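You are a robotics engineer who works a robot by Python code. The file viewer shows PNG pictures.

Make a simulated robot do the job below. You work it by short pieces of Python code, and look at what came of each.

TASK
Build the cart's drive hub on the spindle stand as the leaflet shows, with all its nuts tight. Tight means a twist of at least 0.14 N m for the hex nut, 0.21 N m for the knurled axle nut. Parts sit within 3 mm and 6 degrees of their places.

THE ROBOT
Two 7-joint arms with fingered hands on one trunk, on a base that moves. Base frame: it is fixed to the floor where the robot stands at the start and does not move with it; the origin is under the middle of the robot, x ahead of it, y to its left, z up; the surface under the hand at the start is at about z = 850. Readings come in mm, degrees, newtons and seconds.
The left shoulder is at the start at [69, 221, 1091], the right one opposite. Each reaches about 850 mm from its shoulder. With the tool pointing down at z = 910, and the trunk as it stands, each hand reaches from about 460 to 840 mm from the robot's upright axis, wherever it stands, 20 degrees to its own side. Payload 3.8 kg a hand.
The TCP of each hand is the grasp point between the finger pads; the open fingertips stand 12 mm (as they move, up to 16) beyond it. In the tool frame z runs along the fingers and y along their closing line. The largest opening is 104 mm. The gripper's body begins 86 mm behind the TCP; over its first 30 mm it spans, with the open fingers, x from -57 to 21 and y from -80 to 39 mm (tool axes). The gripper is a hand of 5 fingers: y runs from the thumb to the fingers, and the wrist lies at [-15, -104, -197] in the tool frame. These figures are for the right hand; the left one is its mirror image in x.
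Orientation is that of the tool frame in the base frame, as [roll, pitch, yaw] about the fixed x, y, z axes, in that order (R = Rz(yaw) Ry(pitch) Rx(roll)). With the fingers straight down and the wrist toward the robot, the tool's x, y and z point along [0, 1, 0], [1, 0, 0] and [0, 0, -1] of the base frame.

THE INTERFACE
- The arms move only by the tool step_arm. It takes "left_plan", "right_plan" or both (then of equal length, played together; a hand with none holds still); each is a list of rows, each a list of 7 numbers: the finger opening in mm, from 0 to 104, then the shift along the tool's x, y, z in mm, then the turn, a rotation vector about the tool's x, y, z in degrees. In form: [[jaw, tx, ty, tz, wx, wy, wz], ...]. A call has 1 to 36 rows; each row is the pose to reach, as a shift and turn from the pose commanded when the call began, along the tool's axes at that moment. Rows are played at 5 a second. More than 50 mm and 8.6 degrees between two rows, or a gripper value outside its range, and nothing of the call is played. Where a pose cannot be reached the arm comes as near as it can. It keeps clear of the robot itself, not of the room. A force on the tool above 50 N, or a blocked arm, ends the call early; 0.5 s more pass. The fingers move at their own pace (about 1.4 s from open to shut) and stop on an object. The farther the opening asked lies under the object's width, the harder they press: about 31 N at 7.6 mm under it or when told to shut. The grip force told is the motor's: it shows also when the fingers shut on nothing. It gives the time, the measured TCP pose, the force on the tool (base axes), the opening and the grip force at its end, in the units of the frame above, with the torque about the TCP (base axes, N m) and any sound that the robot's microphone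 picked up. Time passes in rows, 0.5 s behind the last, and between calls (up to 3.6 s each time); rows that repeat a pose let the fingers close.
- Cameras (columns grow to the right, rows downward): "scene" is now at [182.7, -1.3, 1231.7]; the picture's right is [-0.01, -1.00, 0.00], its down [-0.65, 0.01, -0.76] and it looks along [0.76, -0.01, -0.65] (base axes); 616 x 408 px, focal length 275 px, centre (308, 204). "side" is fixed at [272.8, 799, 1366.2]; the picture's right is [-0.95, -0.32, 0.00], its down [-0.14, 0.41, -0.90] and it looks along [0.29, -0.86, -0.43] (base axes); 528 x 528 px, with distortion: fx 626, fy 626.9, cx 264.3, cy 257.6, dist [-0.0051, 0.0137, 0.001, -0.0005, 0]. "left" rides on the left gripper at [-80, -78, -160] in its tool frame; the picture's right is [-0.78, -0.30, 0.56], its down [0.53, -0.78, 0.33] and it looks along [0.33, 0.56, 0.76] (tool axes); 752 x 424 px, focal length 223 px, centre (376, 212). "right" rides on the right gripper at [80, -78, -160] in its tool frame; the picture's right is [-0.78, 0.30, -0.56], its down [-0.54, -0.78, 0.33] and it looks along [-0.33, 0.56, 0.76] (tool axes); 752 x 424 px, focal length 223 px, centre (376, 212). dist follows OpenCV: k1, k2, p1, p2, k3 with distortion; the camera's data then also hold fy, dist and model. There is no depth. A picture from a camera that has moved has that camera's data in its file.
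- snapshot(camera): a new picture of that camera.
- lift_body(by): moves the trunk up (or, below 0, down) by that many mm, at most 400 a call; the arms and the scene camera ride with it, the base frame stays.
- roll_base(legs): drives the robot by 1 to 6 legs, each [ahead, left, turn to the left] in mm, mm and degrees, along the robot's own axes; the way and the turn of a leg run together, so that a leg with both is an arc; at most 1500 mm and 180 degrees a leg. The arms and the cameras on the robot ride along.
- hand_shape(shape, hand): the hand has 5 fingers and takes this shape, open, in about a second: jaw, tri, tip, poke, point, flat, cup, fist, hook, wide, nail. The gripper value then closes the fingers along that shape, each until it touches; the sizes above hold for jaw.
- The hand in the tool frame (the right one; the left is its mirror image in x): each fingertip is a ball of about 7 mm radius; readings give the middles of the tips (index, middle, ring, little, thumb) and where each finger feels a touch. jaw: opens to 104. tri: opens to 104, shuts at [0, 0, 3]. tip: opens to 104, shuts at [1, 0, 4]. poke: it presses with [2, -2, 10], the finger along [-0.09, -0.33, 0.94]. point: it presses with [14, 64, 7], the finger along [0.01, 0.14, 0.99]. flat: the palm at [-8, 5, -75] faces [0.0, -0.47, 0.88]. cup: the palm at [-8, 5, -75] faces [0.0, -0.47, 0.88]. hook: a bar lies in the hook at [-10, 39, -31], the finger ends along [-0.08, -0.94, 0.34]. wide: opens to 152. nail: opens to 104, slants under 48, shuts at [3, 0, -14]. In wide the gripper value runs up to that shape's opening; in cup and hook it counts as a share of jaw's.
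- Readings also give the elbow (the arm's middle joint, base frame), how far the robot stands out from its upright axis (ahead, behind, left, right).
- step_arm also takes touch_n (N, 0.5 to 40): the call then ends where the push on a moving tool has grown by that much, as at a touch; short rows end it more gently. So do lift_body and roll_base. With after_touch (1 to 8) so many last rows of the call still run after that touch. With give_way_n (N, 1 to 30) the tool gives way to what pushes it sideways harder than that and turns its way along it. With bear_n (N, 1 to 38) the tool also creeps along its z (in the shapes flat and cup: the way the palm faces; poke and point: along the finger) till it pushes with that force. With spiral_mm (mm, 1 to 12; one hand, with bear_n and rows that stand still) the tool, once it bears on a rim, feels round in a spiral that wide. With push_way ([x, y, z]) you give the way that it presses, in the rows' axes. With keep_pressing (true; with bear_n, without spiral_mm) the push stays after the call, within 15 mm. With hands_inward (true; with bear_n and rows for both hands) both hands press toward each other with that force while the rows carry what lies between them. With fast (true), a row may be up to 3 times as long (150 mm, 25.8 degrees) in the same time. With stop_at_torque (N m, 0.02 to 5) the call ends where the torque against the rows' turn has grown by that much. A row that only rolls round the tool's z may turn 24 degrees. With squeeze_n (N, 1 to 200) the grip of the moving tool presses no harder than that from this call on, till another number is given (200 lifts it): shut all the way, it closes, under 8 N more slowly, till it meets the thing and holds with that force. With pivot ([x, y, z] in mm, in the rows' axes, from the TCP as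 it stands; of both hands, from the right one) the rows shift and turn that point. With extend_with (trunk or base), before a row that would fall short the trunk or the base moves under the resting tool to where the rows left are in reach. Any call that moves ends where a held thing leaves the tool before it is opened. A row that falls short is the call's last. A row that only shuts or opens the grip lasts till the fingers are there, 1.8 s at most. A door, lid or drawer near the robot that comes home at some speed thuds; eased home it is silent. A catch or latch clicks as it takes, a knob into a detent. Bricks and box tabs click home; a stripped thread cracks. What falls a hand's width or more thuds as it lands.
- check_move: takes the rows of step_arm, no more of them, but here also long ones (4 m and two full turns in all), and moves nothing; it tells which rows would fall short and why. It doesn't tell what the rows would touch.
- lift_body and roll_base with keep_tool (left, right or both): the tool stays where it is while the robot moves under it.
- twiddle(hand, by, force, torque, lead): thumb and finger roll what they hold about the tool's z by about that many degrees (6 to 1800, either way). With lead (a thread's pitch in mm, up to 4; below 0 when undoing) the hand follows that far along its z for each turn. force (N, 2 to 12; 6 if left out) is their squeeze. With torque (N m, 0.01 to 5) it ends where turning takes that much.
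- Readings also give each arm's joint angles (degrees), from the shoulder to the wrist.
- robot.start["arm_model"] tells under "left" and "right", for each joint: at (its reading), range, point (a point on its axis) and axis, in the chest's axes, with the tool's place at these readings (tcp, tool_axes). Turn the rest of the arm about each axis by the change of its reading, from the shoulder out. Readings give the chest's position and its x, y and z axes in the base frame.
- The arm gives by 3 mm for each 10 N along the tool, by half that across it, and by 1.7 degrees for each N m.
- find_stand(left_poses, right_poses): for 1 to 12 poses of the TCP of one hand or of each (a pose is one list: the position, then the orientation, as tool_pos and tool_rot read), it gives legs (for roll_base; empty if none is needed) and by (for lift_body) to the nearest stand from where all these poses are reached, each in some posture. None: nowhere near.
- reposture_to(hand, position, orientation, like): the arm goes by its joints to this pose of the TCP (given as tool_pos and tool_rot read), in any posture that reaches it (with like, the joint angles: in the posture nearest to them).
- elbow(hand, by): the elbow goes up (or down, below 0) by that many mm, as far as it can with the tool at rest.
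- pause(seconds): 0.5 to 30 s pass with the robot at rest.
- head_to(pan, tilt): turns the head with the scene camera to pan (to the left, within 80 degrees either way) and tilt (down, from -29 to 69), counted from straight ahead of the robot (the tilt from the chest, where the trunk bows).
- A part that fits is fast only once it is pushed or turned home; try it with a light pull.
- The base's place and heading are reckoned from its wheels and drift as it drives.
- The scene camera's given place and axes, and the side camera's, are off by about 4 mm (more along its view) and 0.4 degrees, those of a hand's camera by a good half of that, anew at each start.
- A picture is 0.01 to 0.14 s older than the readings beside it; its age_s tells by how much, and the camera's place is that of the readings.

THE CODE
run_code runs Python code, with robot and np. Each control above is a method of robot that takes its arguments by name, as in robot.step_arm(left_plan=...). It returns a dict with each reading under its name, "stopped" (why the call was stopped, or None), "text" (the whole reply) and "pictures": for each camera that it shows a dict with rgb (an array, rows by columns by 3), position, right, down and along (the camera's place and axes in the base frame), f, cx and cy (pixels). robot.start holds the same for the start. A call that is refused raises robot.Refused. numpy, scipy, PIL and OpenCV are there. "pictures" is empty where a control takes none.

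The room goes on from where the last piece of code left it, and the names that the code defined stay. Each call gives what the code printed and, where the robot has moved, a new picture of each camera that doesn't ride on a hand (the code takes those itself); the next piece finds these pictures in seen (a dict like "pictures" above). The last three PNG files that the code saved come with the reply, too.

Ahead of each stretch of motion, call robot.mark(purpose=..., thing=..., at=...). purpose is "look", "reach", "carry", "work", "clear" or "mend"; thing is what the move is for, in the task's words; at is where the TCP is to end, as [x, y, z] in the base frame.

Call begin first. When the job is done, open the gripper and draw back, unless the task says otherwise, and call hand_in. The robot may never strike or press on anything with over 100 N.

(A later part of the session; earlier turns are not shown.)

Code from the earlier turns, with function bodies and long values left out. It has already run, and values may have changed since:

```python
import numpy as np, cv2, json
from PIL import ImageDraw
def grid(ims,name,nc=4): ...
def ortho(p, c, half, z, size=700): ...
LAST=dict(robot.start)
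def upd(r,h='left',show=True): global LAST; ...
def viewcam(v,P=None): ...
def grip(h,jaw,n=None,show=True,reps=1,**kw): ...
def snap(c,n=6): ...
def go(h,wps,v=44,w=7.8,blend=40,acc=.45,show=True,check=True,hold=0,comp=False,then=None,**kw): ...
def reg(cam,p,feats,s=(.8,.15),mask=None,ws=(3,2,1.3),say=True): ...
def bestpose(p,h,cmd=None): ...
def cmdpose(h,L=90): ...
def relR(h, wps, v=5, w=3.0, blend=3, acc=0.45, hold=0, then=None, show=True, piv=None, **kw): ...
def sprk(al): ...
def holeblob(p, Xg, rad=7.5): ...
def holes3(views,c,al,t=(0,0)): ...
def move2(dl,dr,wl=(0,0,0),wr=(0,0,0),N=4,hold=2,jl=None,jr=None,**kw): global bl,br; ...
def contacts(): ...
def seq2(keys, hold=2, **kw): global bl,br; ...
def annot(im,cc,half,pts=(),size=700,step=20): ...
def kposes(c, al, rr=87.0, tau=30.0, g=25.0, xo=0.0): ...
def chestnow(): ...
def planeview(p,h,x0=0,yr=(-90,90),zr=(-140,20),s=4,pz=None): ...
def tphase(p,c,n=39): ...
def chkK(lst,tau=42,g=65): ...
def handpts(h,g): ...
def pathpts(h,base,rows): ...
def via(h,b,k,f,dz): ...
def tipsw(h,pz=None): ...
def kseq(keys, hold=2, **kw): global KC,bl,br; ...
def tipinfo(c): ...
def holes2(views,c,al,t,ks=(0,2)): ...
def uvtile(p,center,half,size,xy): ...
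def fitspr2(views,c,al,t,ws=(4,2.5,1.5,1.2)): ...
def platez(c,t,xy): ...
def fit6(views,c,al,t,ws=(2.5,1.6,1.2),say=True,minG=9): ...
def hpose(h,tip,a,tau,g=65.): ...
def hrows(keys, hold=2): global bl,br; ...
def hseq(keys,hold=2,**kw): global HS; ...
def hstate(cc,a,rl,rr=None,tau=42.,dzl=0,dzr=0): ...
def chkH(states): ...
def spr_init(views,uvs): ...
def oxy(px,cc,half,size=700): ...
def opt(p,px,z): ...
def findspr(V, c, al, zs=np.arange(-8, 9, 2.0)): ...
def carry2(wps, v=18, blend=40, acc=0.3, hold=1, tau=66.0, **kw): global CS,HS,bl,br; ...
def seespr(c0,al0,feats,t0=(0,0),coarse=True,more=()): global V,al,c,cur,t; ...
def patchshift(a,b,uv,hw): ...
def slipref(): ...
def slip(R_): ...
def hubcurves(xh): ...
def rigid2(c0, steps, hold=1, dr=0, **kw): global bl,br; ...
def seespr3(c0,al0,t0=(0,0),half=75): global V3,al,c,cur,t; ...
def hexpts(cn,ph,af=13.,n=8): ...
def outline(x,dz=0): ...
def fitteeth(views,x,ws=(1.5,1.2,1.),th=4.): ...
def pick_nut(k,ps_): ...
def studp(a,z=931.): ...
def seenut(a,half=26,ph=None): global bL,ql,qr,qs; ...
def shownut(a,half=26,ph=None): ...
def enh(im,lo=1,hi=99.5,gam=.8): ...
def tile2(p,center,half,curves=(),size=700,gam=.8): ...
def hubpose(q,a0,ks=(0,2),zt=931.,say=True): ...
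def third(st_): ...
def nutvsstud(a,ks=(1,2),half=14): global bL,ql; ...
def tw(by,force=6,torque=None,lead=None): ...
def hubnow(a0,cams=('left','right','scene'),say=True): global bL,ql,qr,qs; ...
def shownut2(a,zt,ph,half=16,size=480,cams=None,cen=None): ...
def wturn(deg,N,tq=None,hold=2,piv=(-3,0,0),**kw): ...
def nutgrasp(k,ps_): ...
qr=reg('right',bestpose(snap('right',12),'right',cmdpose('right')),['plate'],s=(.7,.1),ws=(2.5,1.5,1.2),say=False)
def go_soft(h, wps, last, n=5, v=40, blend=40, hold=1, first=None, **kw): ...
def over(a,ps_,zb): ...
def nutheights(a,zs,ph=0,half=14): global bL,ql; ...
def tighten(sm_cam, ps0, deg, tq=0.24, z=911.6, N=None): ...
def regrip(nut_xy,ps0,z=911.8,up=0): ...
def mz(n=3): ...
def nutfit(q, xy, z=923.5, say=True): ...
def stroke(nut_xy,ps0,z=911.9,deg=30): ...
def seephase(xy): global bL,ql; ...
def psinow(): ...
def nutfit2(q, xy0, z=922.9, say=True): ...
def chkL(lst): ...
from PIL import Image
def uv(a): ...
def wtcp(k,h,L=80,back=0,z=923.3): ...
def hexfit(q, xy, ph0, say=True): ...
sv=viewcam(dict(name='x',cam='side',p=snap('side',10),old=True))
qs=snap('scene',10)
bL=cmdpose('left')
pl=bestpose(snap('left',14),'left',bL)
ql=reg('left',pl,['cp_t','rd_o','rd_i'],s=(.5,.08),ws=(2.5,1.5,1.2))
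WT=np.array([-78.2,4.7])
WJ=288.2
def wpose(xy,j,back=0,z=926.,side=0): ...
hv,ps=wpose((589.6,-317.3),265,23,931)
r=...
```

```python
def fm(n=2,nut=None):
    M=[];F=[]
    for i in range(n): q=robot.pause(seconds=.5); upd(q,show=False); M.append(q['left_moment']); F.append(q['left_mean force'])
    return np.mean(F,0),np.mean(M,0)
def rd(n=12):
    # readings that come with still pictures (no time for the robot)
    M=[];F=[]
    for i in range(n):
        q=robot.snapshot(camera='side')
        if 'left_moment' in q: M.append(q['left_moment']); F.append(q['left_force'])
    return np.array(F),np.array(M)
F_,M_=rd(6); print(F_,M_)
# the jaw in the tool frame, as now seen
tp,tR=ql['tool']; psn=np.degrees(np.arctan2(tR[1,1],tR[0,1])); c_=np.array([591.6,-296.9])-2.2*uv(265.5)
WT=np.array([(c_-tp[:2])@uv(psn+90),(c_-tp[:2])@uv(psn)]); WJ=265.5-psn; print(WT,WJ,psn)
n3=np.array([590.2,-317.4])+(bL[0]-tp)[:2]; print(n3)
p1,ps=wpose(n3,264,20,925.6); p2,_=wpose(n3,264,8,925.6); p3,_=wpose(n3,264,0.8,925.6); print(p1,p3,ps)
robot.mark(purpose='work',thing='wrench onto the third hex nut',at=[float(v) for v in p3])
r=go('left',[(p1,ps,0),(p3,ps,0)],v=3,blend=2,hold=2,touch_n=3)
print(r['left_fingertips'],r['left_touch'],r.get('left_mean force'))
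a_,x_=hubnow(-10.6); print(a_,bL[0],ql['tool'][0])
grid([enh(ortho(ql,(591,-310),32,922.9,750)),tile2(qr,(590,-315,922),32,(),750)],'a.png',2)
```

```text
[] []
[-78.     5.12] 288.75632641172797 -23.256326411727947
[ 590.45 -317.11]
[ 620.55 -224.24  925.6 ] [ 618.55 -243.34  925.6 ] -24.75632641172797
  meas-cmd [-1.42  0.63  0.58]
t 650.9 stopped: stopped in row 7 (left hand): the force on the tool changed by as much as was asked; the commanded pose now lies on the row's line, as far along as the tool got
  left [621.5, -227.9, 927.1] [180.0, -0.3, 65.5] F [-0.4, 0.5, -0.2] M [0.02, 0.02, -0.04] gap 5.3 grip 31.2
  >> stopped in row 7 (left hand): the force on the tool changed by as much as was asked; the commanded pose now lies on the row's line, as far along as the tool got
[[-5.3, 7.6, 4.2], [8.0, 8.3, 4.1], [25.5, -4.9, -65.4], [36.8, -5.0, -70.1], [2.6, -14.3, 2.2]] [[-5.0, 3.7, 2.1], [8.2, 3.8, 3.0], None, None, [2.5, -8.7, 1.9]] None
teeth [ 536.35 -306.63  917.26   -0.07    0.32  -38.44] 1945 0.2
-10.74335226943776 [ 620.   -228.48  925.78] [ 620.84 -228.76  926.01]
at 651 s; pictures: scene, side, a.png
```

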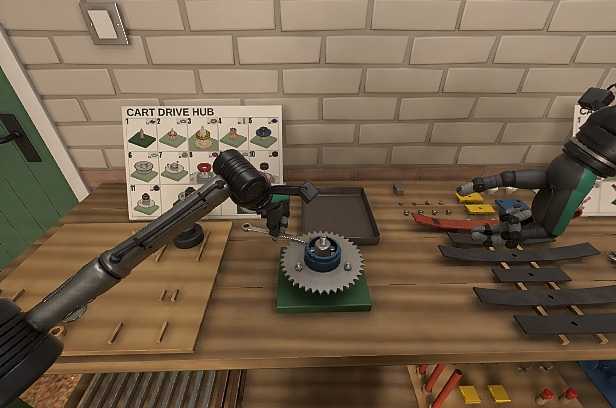

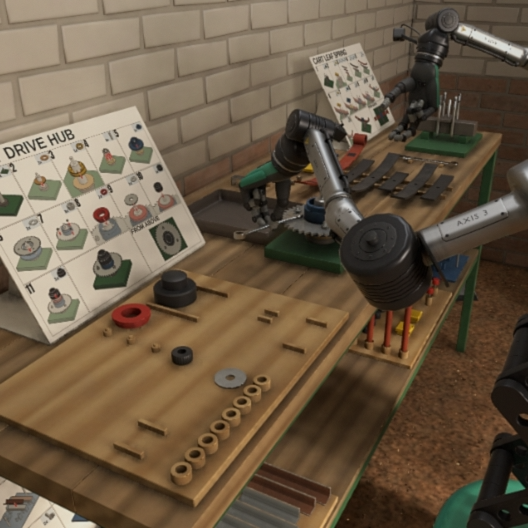

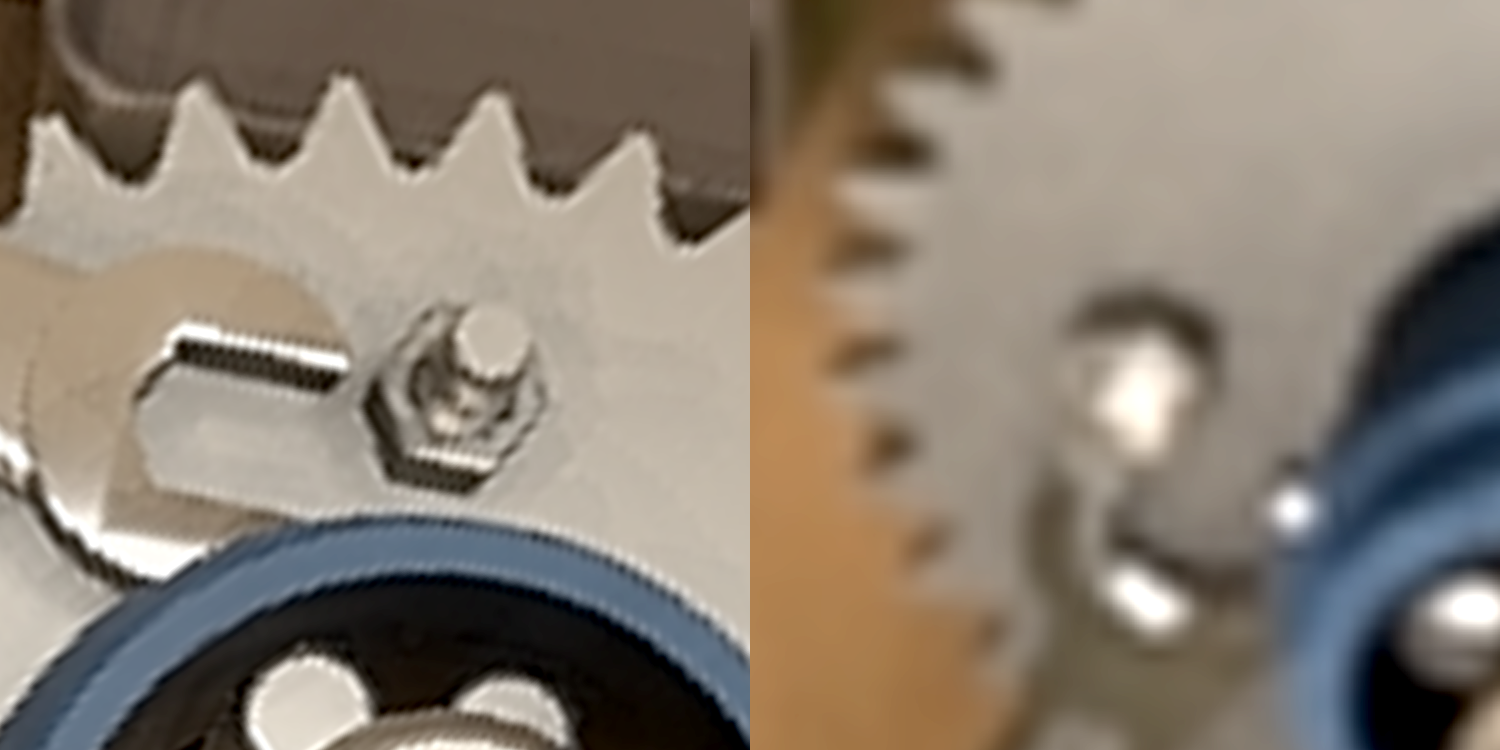

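```python
sv=viewcam(dict(name='x',cam='side',p=snap('side',12),old=True))
grid([tile2(sv,(620,-228,923),100,(),750),tile2(qs,(620,-228,923),100,(),750),tile2(qr,(610,-250,923),100,(),750),tile2(ql,(610,-250,923),80,(),750)],'a.png',2)
Image.fromarray(ql['rgb']).resize((1504,848),Image.LANCZOS).save('b.png')
```

```text
at 651 s; pictures: a.png, b.png
```

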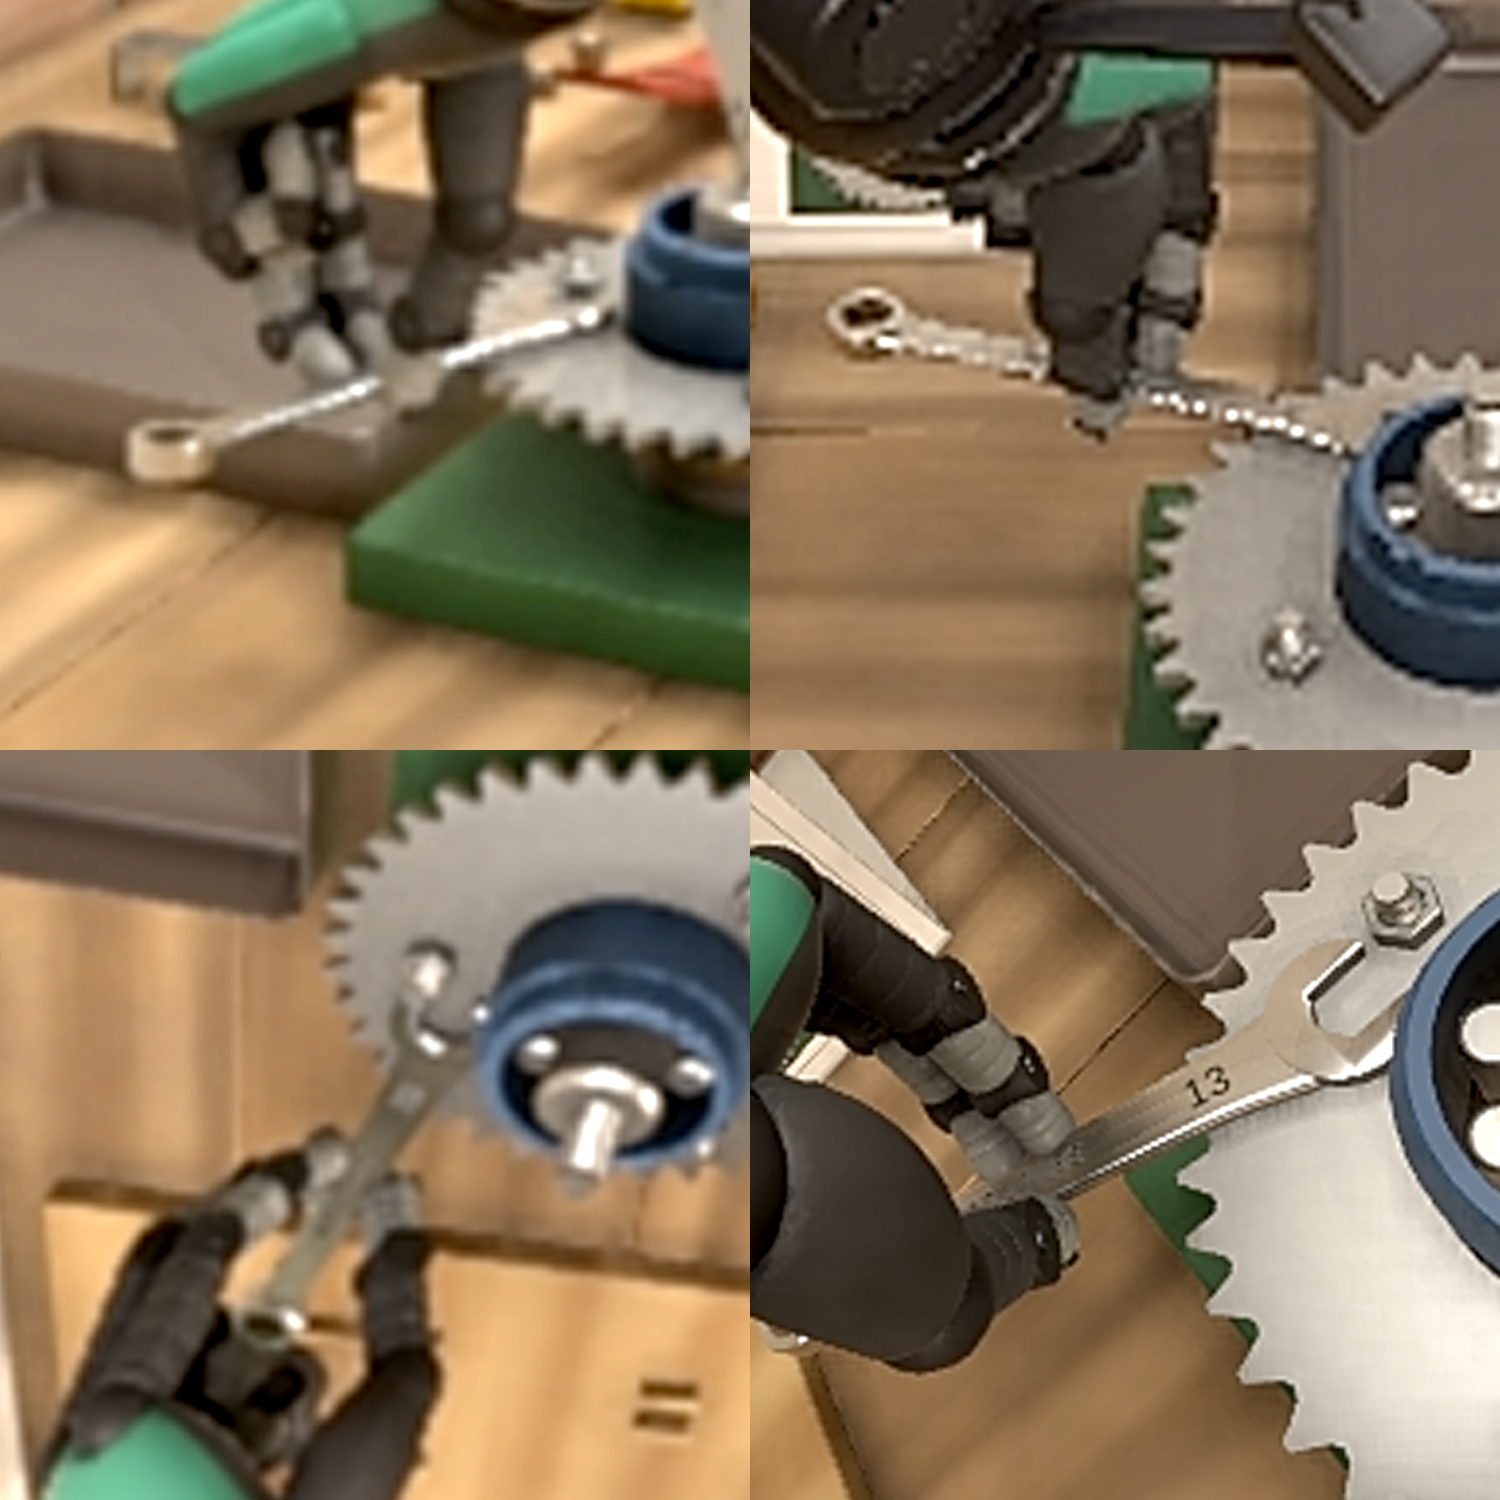

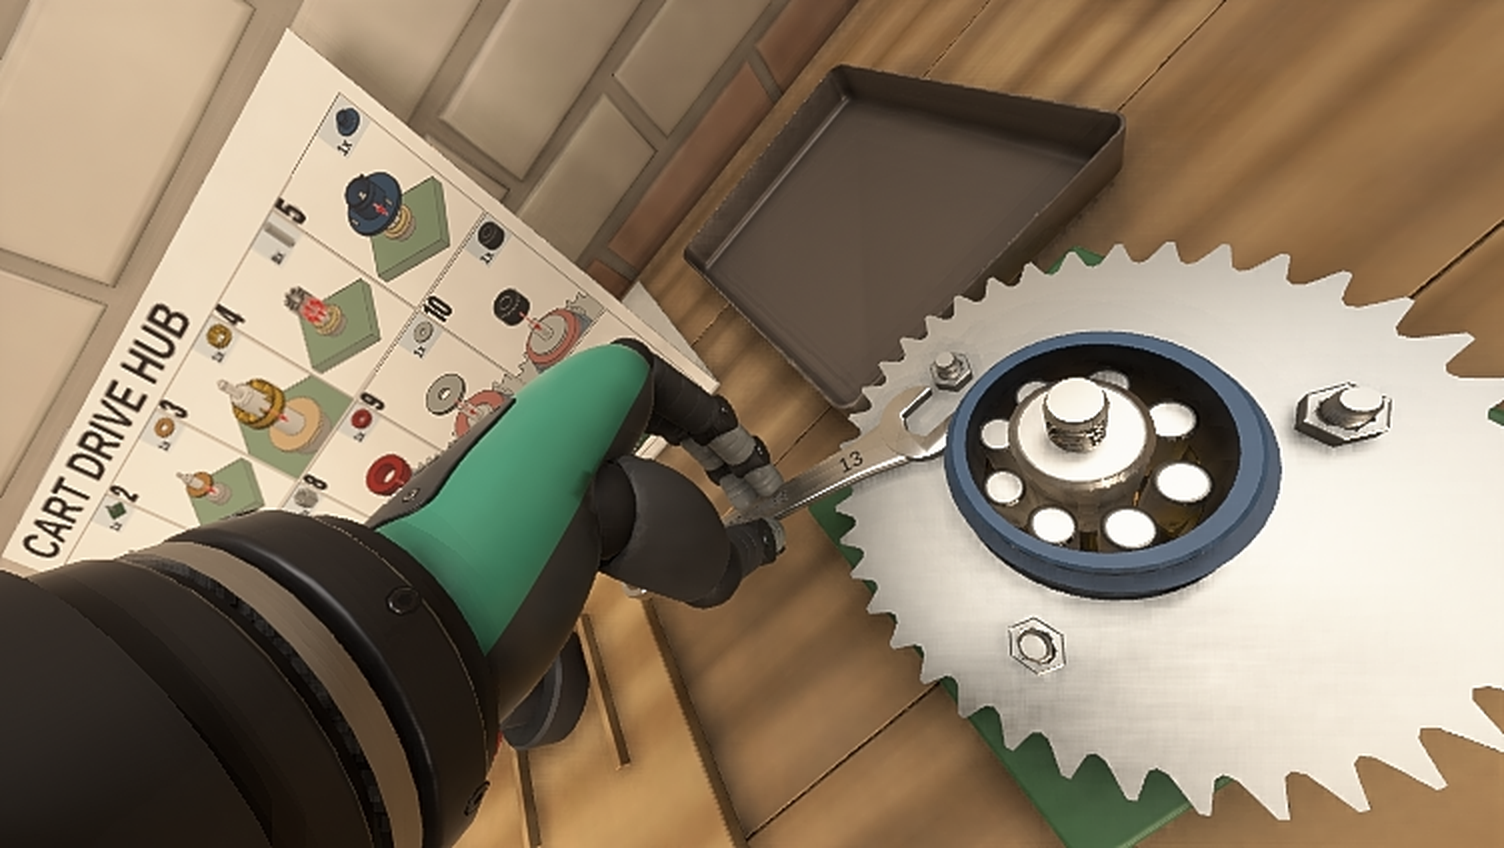

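```python
def lookw(c=(591,-310),z=None,name=None):
    global ql,bL
    bL=cmdpose('left'); ql=reg('left',bestpose(snap('left',12),'left',bL),['plate'],s=(.5,.08),ws=(2.5,1.5,1.2),say=False)
    return enh(ortho(ql,c,32,z or ql['tool'][0][2]-1,750))
ims=[lookw()]
for i in range(1):
    r=robot.pause(seconds=1.5); upd(r); print(r['left_fingertips'],r['left_touch'],r['left_mean force'])
    ims.append(lookw())
grid(ims,'a.png',2)
```

```text
t 652.4 stopped: None
  left [620.5, -228.5, 925.3] [179.9, -0.3, 65.0] F [0.6, -0.3, -0.9] M [-0.01, 0.0, 0.0] gap 6.5 grip 30.8
[[-5.7, 8.3, 3.2], [9.3, 6.7, 2.8], [25.5, -4.9, -65.4], [36.8, -5.0, -70.1], [0.1, -13.5, 2.3]] [[-5.9, 3.9, 2.8], [7.9, 2.8, 3.0], None, None, [0.2, -10.0, 1.8]] [-0.12, -0.01, -0.65]
at 652 s; pictures: scene, side, a.png
```

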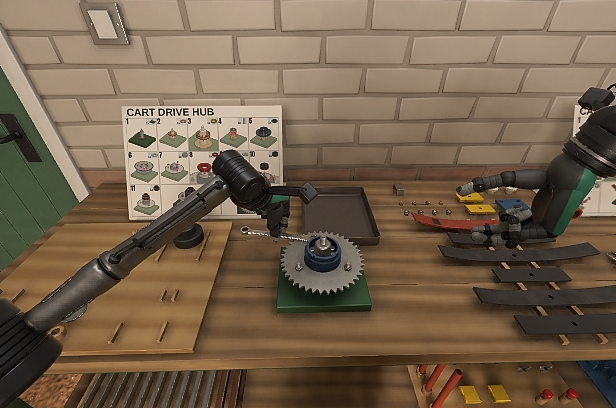

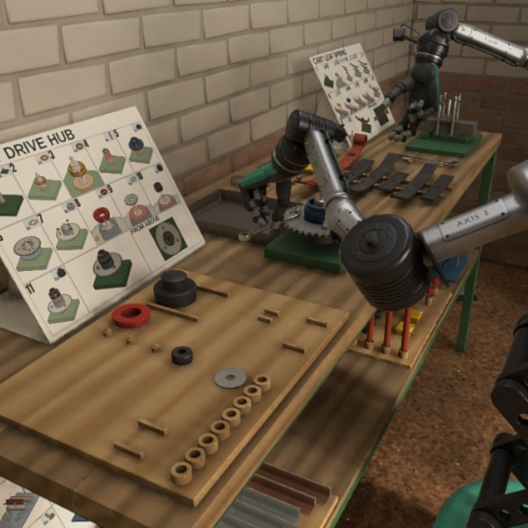

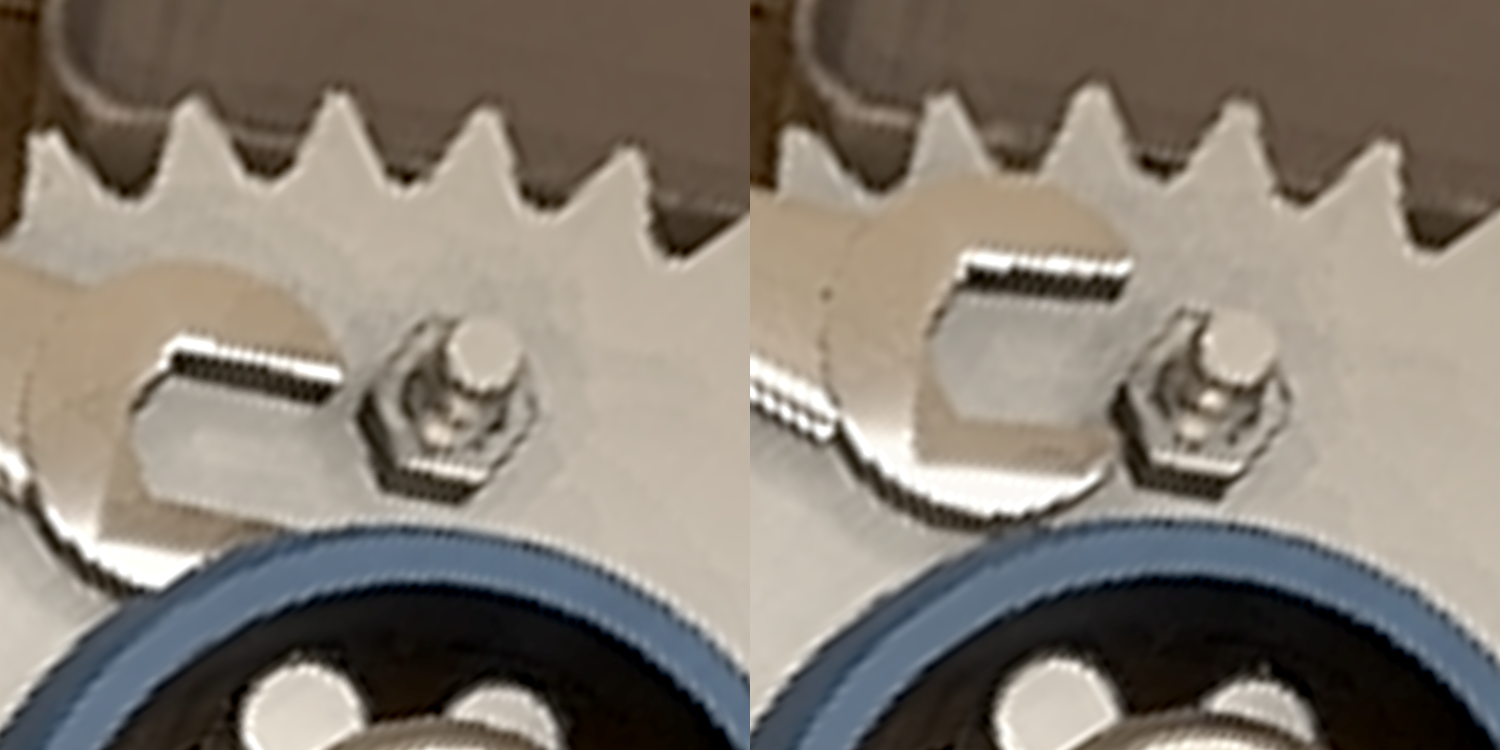

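```python
ims=[]
for i in range(6):
    r=robot.pause(seconds=.5); upd(r,show=False); print(r['time_s'],r['left_finger_gap'],r['left_grasp_force'],[r['left_fingertips'][k] for k in (0,1,4)],r['left_mean force'],r['left_moment'])
    ims.append(lookw().resize((500,500)))
grid(ims,'a.png',3)
```

```text
652.9 6.5 30.8 [[-5.7, 8.3, 3.2], [9.3, 6.7, 2.8], [0.1, -13.5, 2.3]] [0.07, 0.13, -0.56] [-0.01, -0.01, -0.02]
653.4 6.2 31.1 [[-5.7, 8.3, 3.2], [9.3, 6.7, 2.8], [0.1, -13.5, 2.3]] [0.08, 0.19, -0.52] [0.02, 0.01, 0.0]
653.9 6.2 30.8 [[-5.7, 8.3, 3.2], [9.3, 6.7, 2.8], [0.1, -13.5, 2.3]] [-0.04, -0.48, -0.68] [-0.02, 0.02, 0.02]
654.4 6.2 30.7 [[-5.7, 8.3, 3.2], [9.3, 6.7, 2.8], [0.1, -13.5, 2.3]] [-0.31, -0.27, -0.47] [-0.02, -0.03, 0.01]
654.9 6.2 31.0 [[-5.7, 8.3, 3.2], [9.3, 6.7, 2.8], [0.1, -13.5, 2.3]] [0.04, 0.06, -0.63] [0.0, -0.04, -0.04]
655.5 5.0 30.7 [[-11.7, 6.6, 3.7], [9.3, 6.7, 2.8], [1.7, -15.4, 2.0]] [0.01, -0.18, -0.62] [0.02, -0.03, 0.05]
at 655 s; pictures: scene, side, a.png
```

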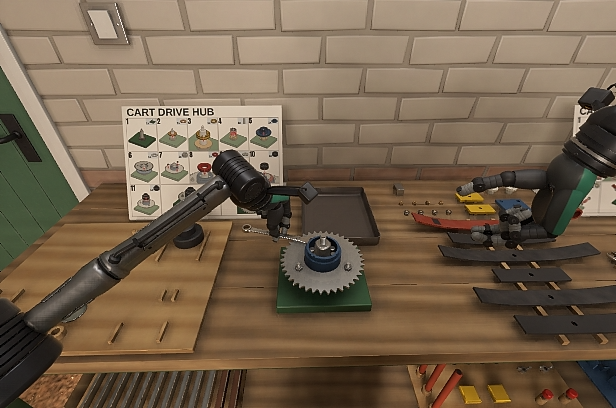

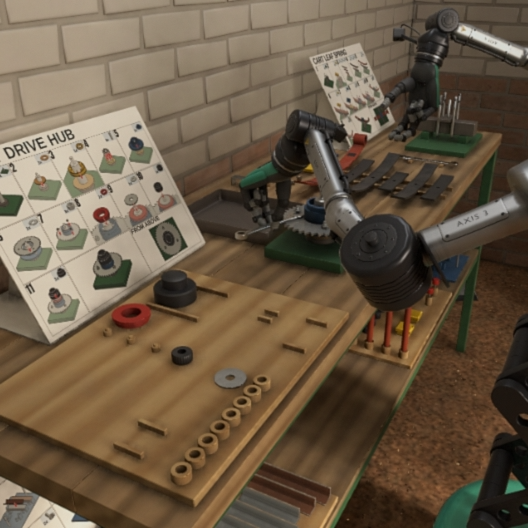

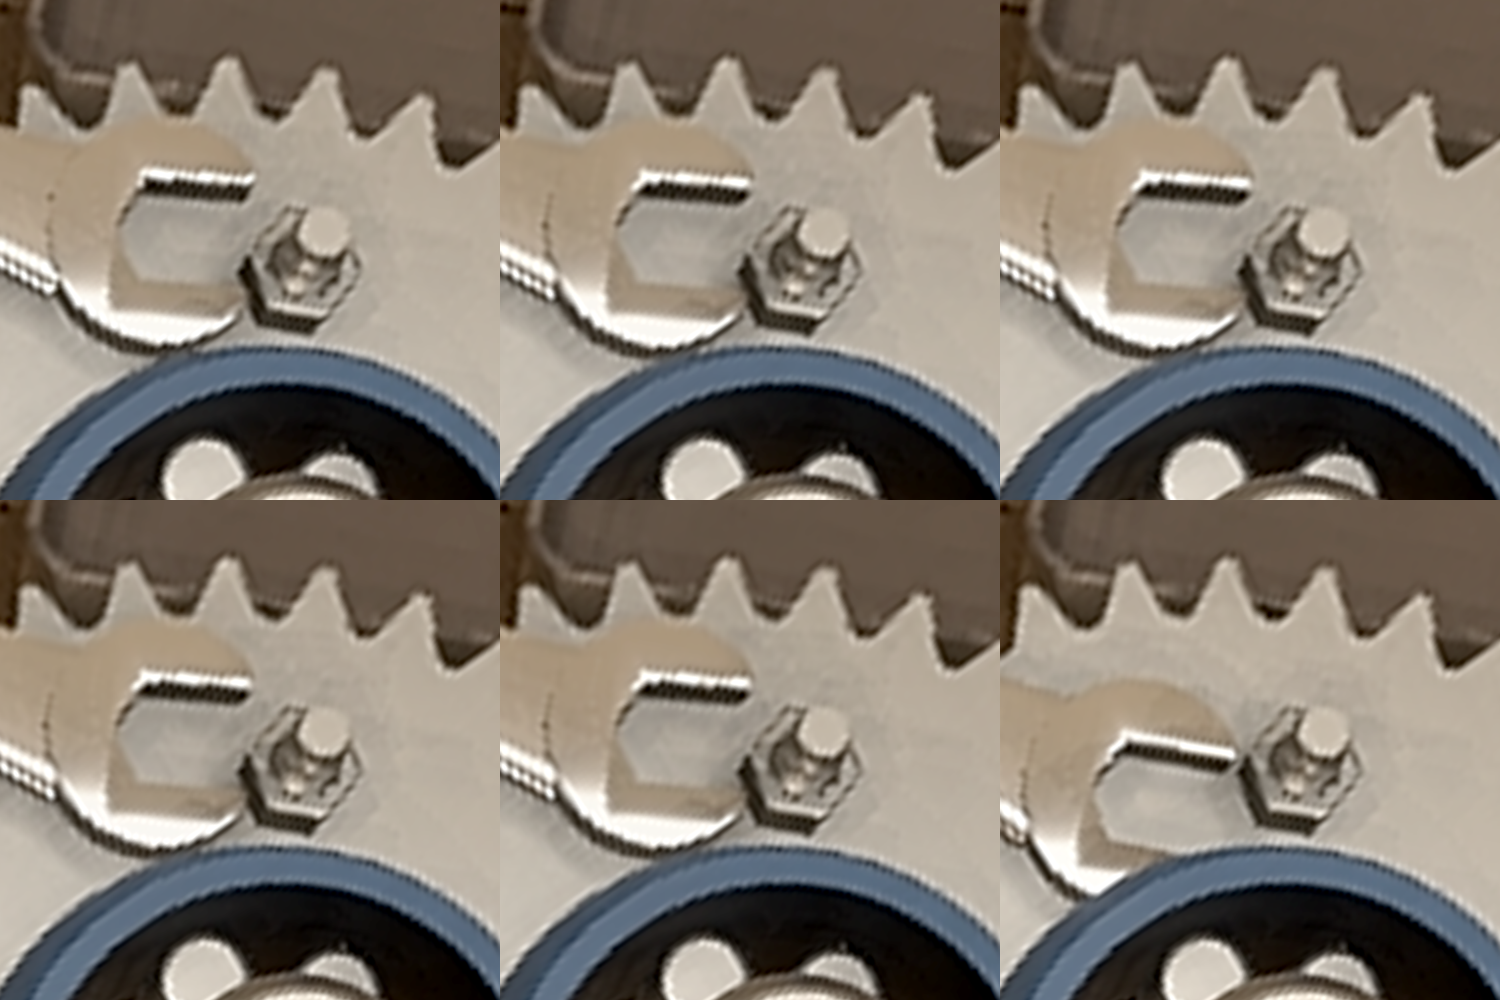

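```python
robot.mark(purpose='mend',thing='grip on the wrench',at=[float(v) for v in bL[0]])
r=grip('left',0,16)
ims=[lookw().resize((375,375))]
for i in range(7):
    r=robot.pause(seconds=.7); upd(r,show=False); print(r['time_s'],r['left_finger_gap'],r['left_grasp_force'],[r['left_fingertips'][k] for k in (0,1,4)],r['left_mean force'],r['left_moment'])
    ims.append(lookw().resize((375,375)))
print(r['left_touch'])
grid(ims,'a.png',4)
```

```text
t 656.1 stopped: None
  left [620.3, -228.8, 925.5] [179.9, -0.2, 65.0] F [-0.3, 0.4, -0.3] M [-0.05, 0.05, -0.06] gap 6.0 grip 17.0
  tips [[-9.9, 8.9, 3.8], [12.2, 7.1, 3.0], [25.5, -4.9, -65.4], [36.8, -5.0, -70.1], [1.5, -15.0, 3.3]] ['left_touch: [[-10.3, 3.7, 4.0], [11.4, 2.9, 3.1], -, -, [2.8, -9.4, 2.8]]']
656.9 7.1 16.1 [[-9.9, 8.9, 3.8], [10.6, 7.1, 3.2], [1.3, -15.6, 3.2]] [0.0, 0.03, -0.09] [-0.01, -0.01, 0.02]
657.5 6.8 16.4 [[-9.9, 8.9, 3.8], [8.8, 7.5, 2.3], [0.2, -14.6, 3.5]] [-0.08, -0.16, -0.62] [-0.02, 0.0, -0.01]
658.4 7.1 15.8 [[-9.9, 8.9, 3.8], [8.8, 7.5, 2.3], [0.2, -14.6, 3.5]] [0.14, -0.24, -0.78] [0.03, 0.04, -0.01]
659.1 7.9 15.8 [[-9.3, 8.3, 3.8], [8.8, 7.5, 2.3], [0.2, -14.6, 3.5]] [0.03, 0.36, -0.62] [-0.01, -0.03, 0.02]
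659.8 7.2 16.3 [[-9.3, 8.3, 3.8], [8.2, 7.1, 2.8], [-0.4, -14.7, 2.7]] [-0.02, 0.18, -0.56] [0.0, 0.01, 0.03]
660.5 7.2 15.8 [[-9.3, 8.3, 3.8], [8.2, 7.1, 2.8], [-0.4, -14.7, 2.7]] [-0.17, 0.15, -0.77] [0.05, -0.01, 0.0]
661.2 7.0 16.0 [[-9.3, 8.3, 3.8], [8.2, 7.1, 2.8], [-0.4, -14.7, 2.7]] [0.35, -0.08, -0.99] [0.0, 0.0, -0.03]
[[-8.2, 3.0, 3.7], [8.0, 2.6, 3.4], None, None, [-0.4, -10.3, 4.0]]
at 661 s; pictures: scene, side, a.png
```

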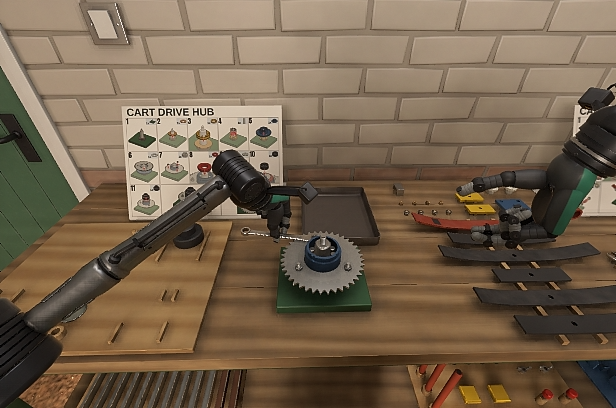

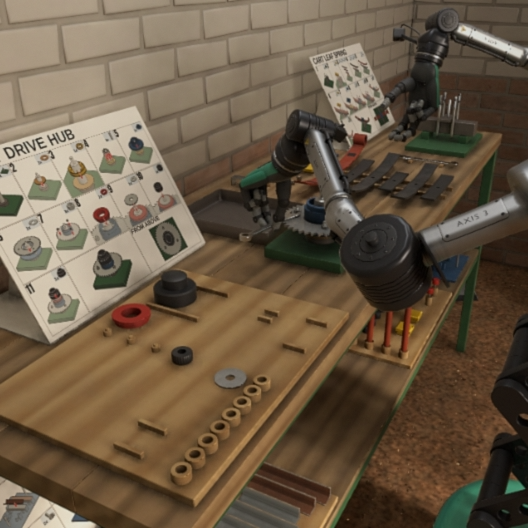

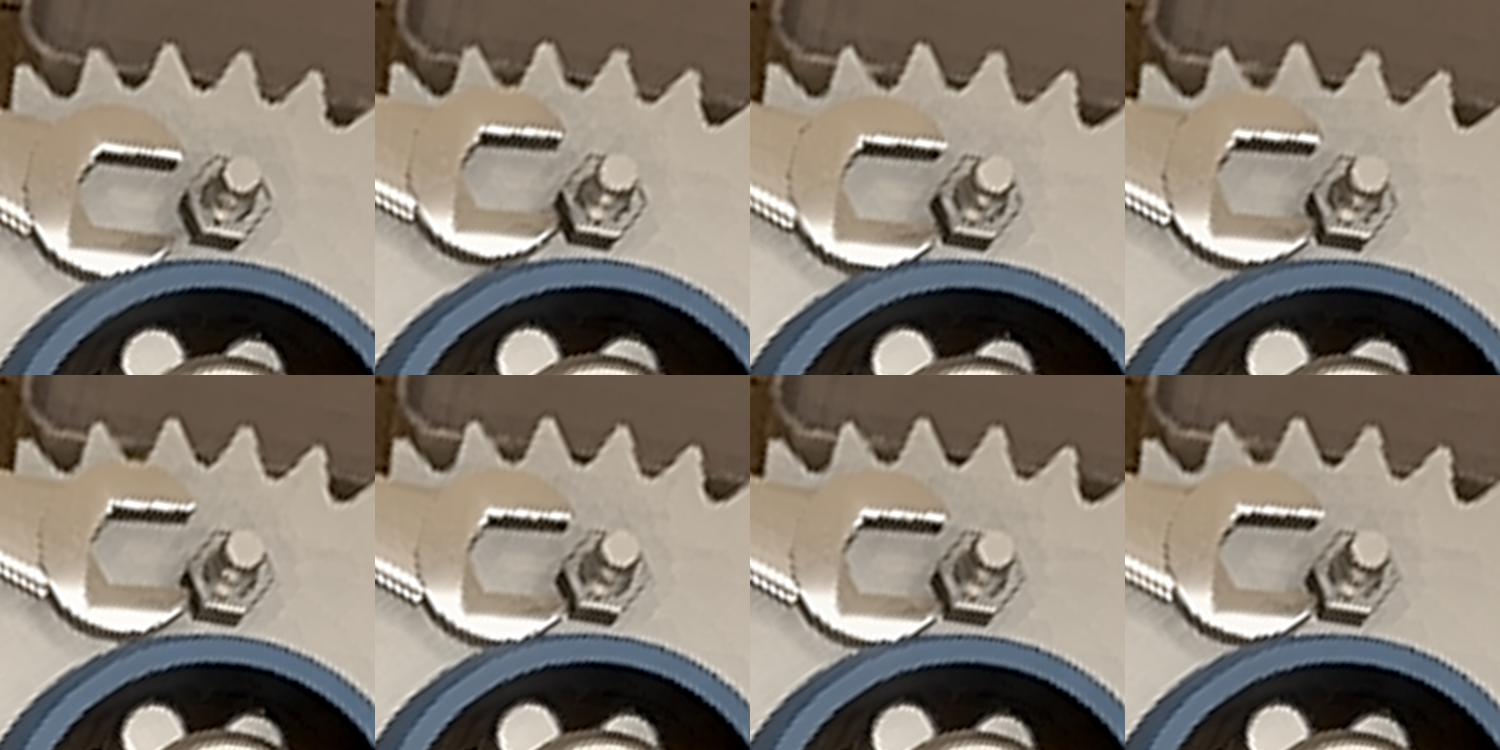

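```python
def jawpts(c,j,z):
    P=[]
    for s in (1,-1):
        P+=list(np.array(c)+s*6.7*uv(j+90)+np.linspace(-3.8,9.5,9)[:,None]*uv(j))
        P+=list(np.linspace(np.array(c)+s*6.7*uv(j+90)-3.8*uv(j),np.array(c)-7.6*uv(j),4))
    return np.c_[np.array(P),np.full(len(P),z)]
def odraw(q,c,half,z,curves,size=750):
    im=enh(ortho(q,c,half,z,size)); dr=ImageDraw.Draw(im); cols=['#00ff00','#ff00ff','#00ffff','#ffff00']
    for i,cv_ in enumerate(curves):
        for P in cv_:
            t=(z-q['position'][2])/(P[2]-q['position'][2]); X=q['position']+t*(P-q['position'])
            u=size/2-(X[1]-c[1])*size/2/half; v=size/2-(X[0]-c[0])*size/2/half
            dr.ellipse((u-1.5,v-1.5,u+1.5,v+1.5),fill=cols[i%4])
    return im
tp=ql['tool'][0]; print(tp,bL[0])
x=hexfit(ql,np.array([590.1,-317.5]),23)
grid([odraw(ql,(591,-308),22,924.5,[jawpts((593,-301.5),268,924.5),hexpts(np.r_[x[:2],922.9],x[2],n=5)],1000)],'a.png',1)
```

```text
[ 619.71 -228.57  925.21] [ 620.03 -228.45  925.94]
[ 653.42  589.65 -317.78   20.75] [21. 19. 20. 22. 23. 20. 20. 21.]
at 661 s; pictures: a.png
```

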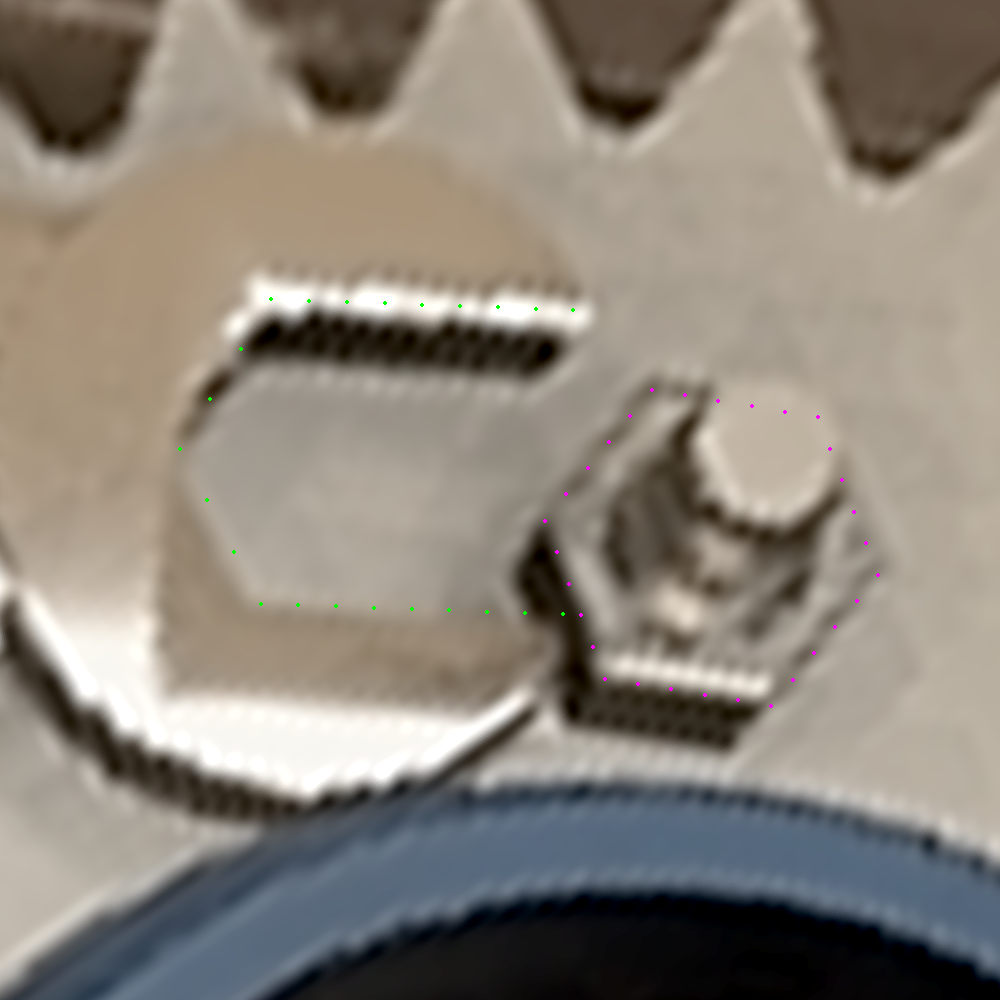

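```python
def setw(c,j):
    global WT,WJ,DOFF
    tp,tR=ql['tool']; psn=np.degrees(np.arctan2(bL[1][1,1],bL[1][0,1])); c_=np.array(c)
    WT=np.array([(c_-tp[:2])@uv(psn+90),(c_-tp[:2])@uv(psn)]); WJ=j-psn; DOFF=(bL[0]-tp)[:2]; print(WT,WJ,psn,DOFF)
setw((592.7,-301.6),266)
n3=np.array([589.8,-317.7])+DOFF
p1,ps=wpose(n3,261.5,16.3,925.8); p3,_=wpose(n3,261.5,0.5,925.8); print(p1,p3,ps)
robot.mark(purpose='work',thing='wrench onto the third hex nut',at=[float(v) for v in p3])
r=go('left',[(p1,ps,0),(p3,ps,0)],v=3,blend=1,hold=1,touch_n=4)
print(r['left_fingertips'],r['left_touch'],r.get('left_mean force'))
a_,x_=hubnow(-10.6); print(a_,bL[0],ql['tool'][0])
grid([odraw(ql,(591,-312),25,924.5,[],900)],'a.png',1)
```

```text
[-77.63   6.01] 290.7186225141591 -24.7186225141591 [0.32 0.12]
[ 625.19 -230.78  925.8 ] [ 622.85 -246.4   925.8 ] -29.218622514159108
  meas-cmd [ 0.37 -0.15 -0.64]
t 663.5 stopped: None
  left [622.0, -246.1, 926.2] [179.9, 0.2, 60.4] F [-0.4, -0.2, 0.1] M [0.01, 0.0, -0.02] gap 6.8 grip 15.8
[[-9.3, 8.3, 3.8], [8.2, 7.1, 2.8], [25.5, -4.9, -65.4], [36.8, -5.0, -70.1], [-0.4, -14.7, 2.7]] [[-8.4, 4.0, 3.6], [8.0, 2.0, 3.1], None, None, [-0.4, -9.8, 3.6]] None
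teeth [ 536.55 -307.    916.75    0.06    0.11  -38.84] 2053 0.2
-11.137050606958713 [ 622.72 -246.47  925.74] [ 622.55 -246.51  925.64]
at 664 s; pictures: scene, side, a.png
```

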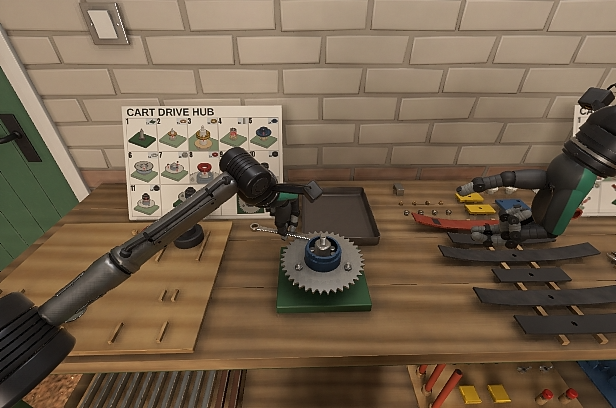

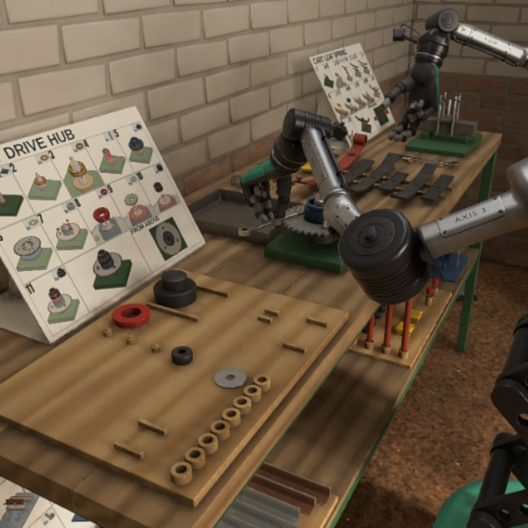

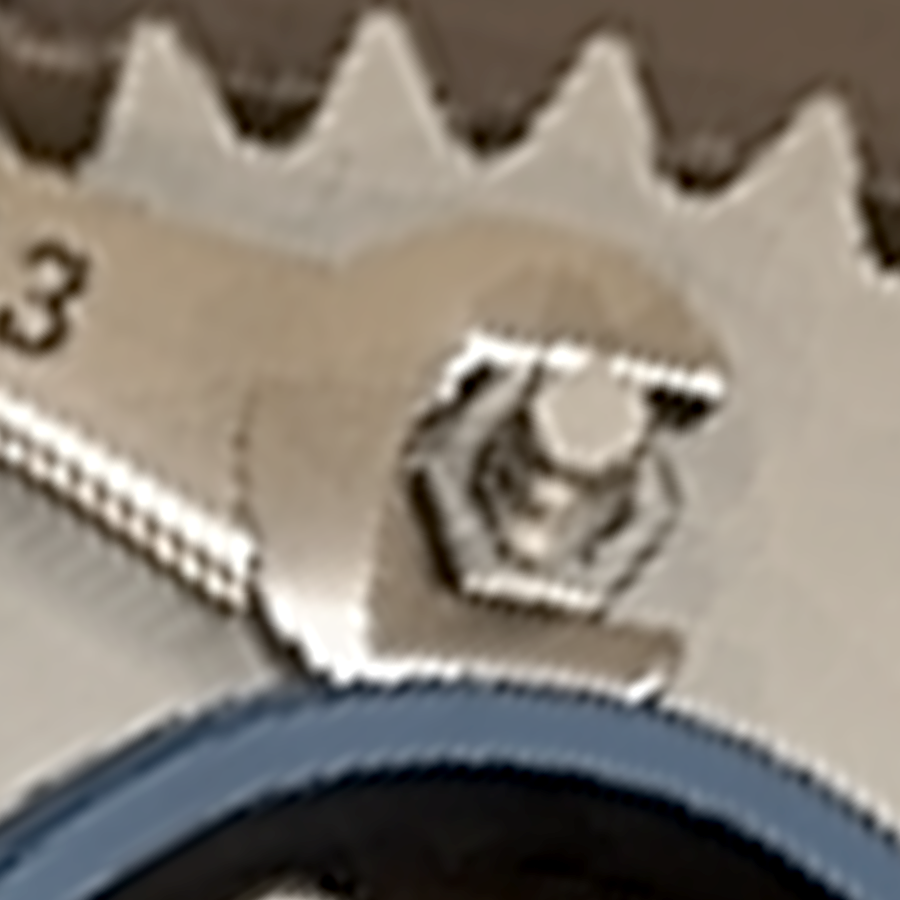

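```python
def twist(nut,r,n=1):
    Fs=[r['left_mean force']] if 'left_mean force' in r else []; Ms=[r['left_moment']]
    for i in range(n): q=robot.pause(seconds=.5); upd(q,show=False); Fs.append(q['left_mean force']); Ms.append(q['left_moment'])
    d=(np.array(LAST['left_tool_pos'][:2])-nut)/1000; F=np.mean(Fs,0); M=np.mean(Ms,0)
    T=M[2]+d[0]*F[1]-d[1]*F[0]; print('  F',np.round(Fs,2).tolist(),'Mz',[m[2] for m in Ms],'twist on the nut %.3f'%T,[LAST['left_fingertips'][k] for k in (0,1,4)]); return T
def wswing(nut,deg,w=2.0,n=1,push=0):
    b=cmdpose('left'); k=max(2,int(abs(deg)/3)); piv=np.r_[nut-b[0][:2],0]; d=piv/np.linalg.norm(piv)
    r=relR('left',[(d*push*f,(0,0,-deg*f),0) for f in np.arange(1,k+1)/k],v=4,w=w,blend=.5,hold=3,piv=piv,touch_n=9)
    return twist(nut,r,n)
robot.mark(purpose='work',thing='third hex nut (tighten with the wrench)',at=[635.,-254.,925.8])
T=wswing(n3,12,push=.4)
a_,x_=hubnow(-11); print(a_,bL[0],ql['tool'][0])
grid([odraw(ql,(591,-312),25,924.5,[],900)],'a.png',1)
```

```text
t 666.1 stopped: None
  left [635.3, -254.8, 926.0] [180.0, -0.1, 48.7] F [-1.1, -0.7, -0.2] M [-0.01, 0.0, 0.02] gap 6.4 grip 16.2
  F [[-2.51, 0.62, -0.94], [-1.81, -0.31, -0.39]] Mz [0.02, 0.03] twist on the nut 0.168 [[-9.3, 8.3, 3.8], [6.8, 5.3, 2.8], [-0.6, -15.8, 3.2]]
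teeth [ 537.29 -307.23  916.71    0.03   -0.02  -40.75] 1894 0.27
-13.052610023122188 [ 636.78 -255.    925.75] [ 635.65 -255.42  925.52]
at 667 s; pictures: scene, side, a.png
```

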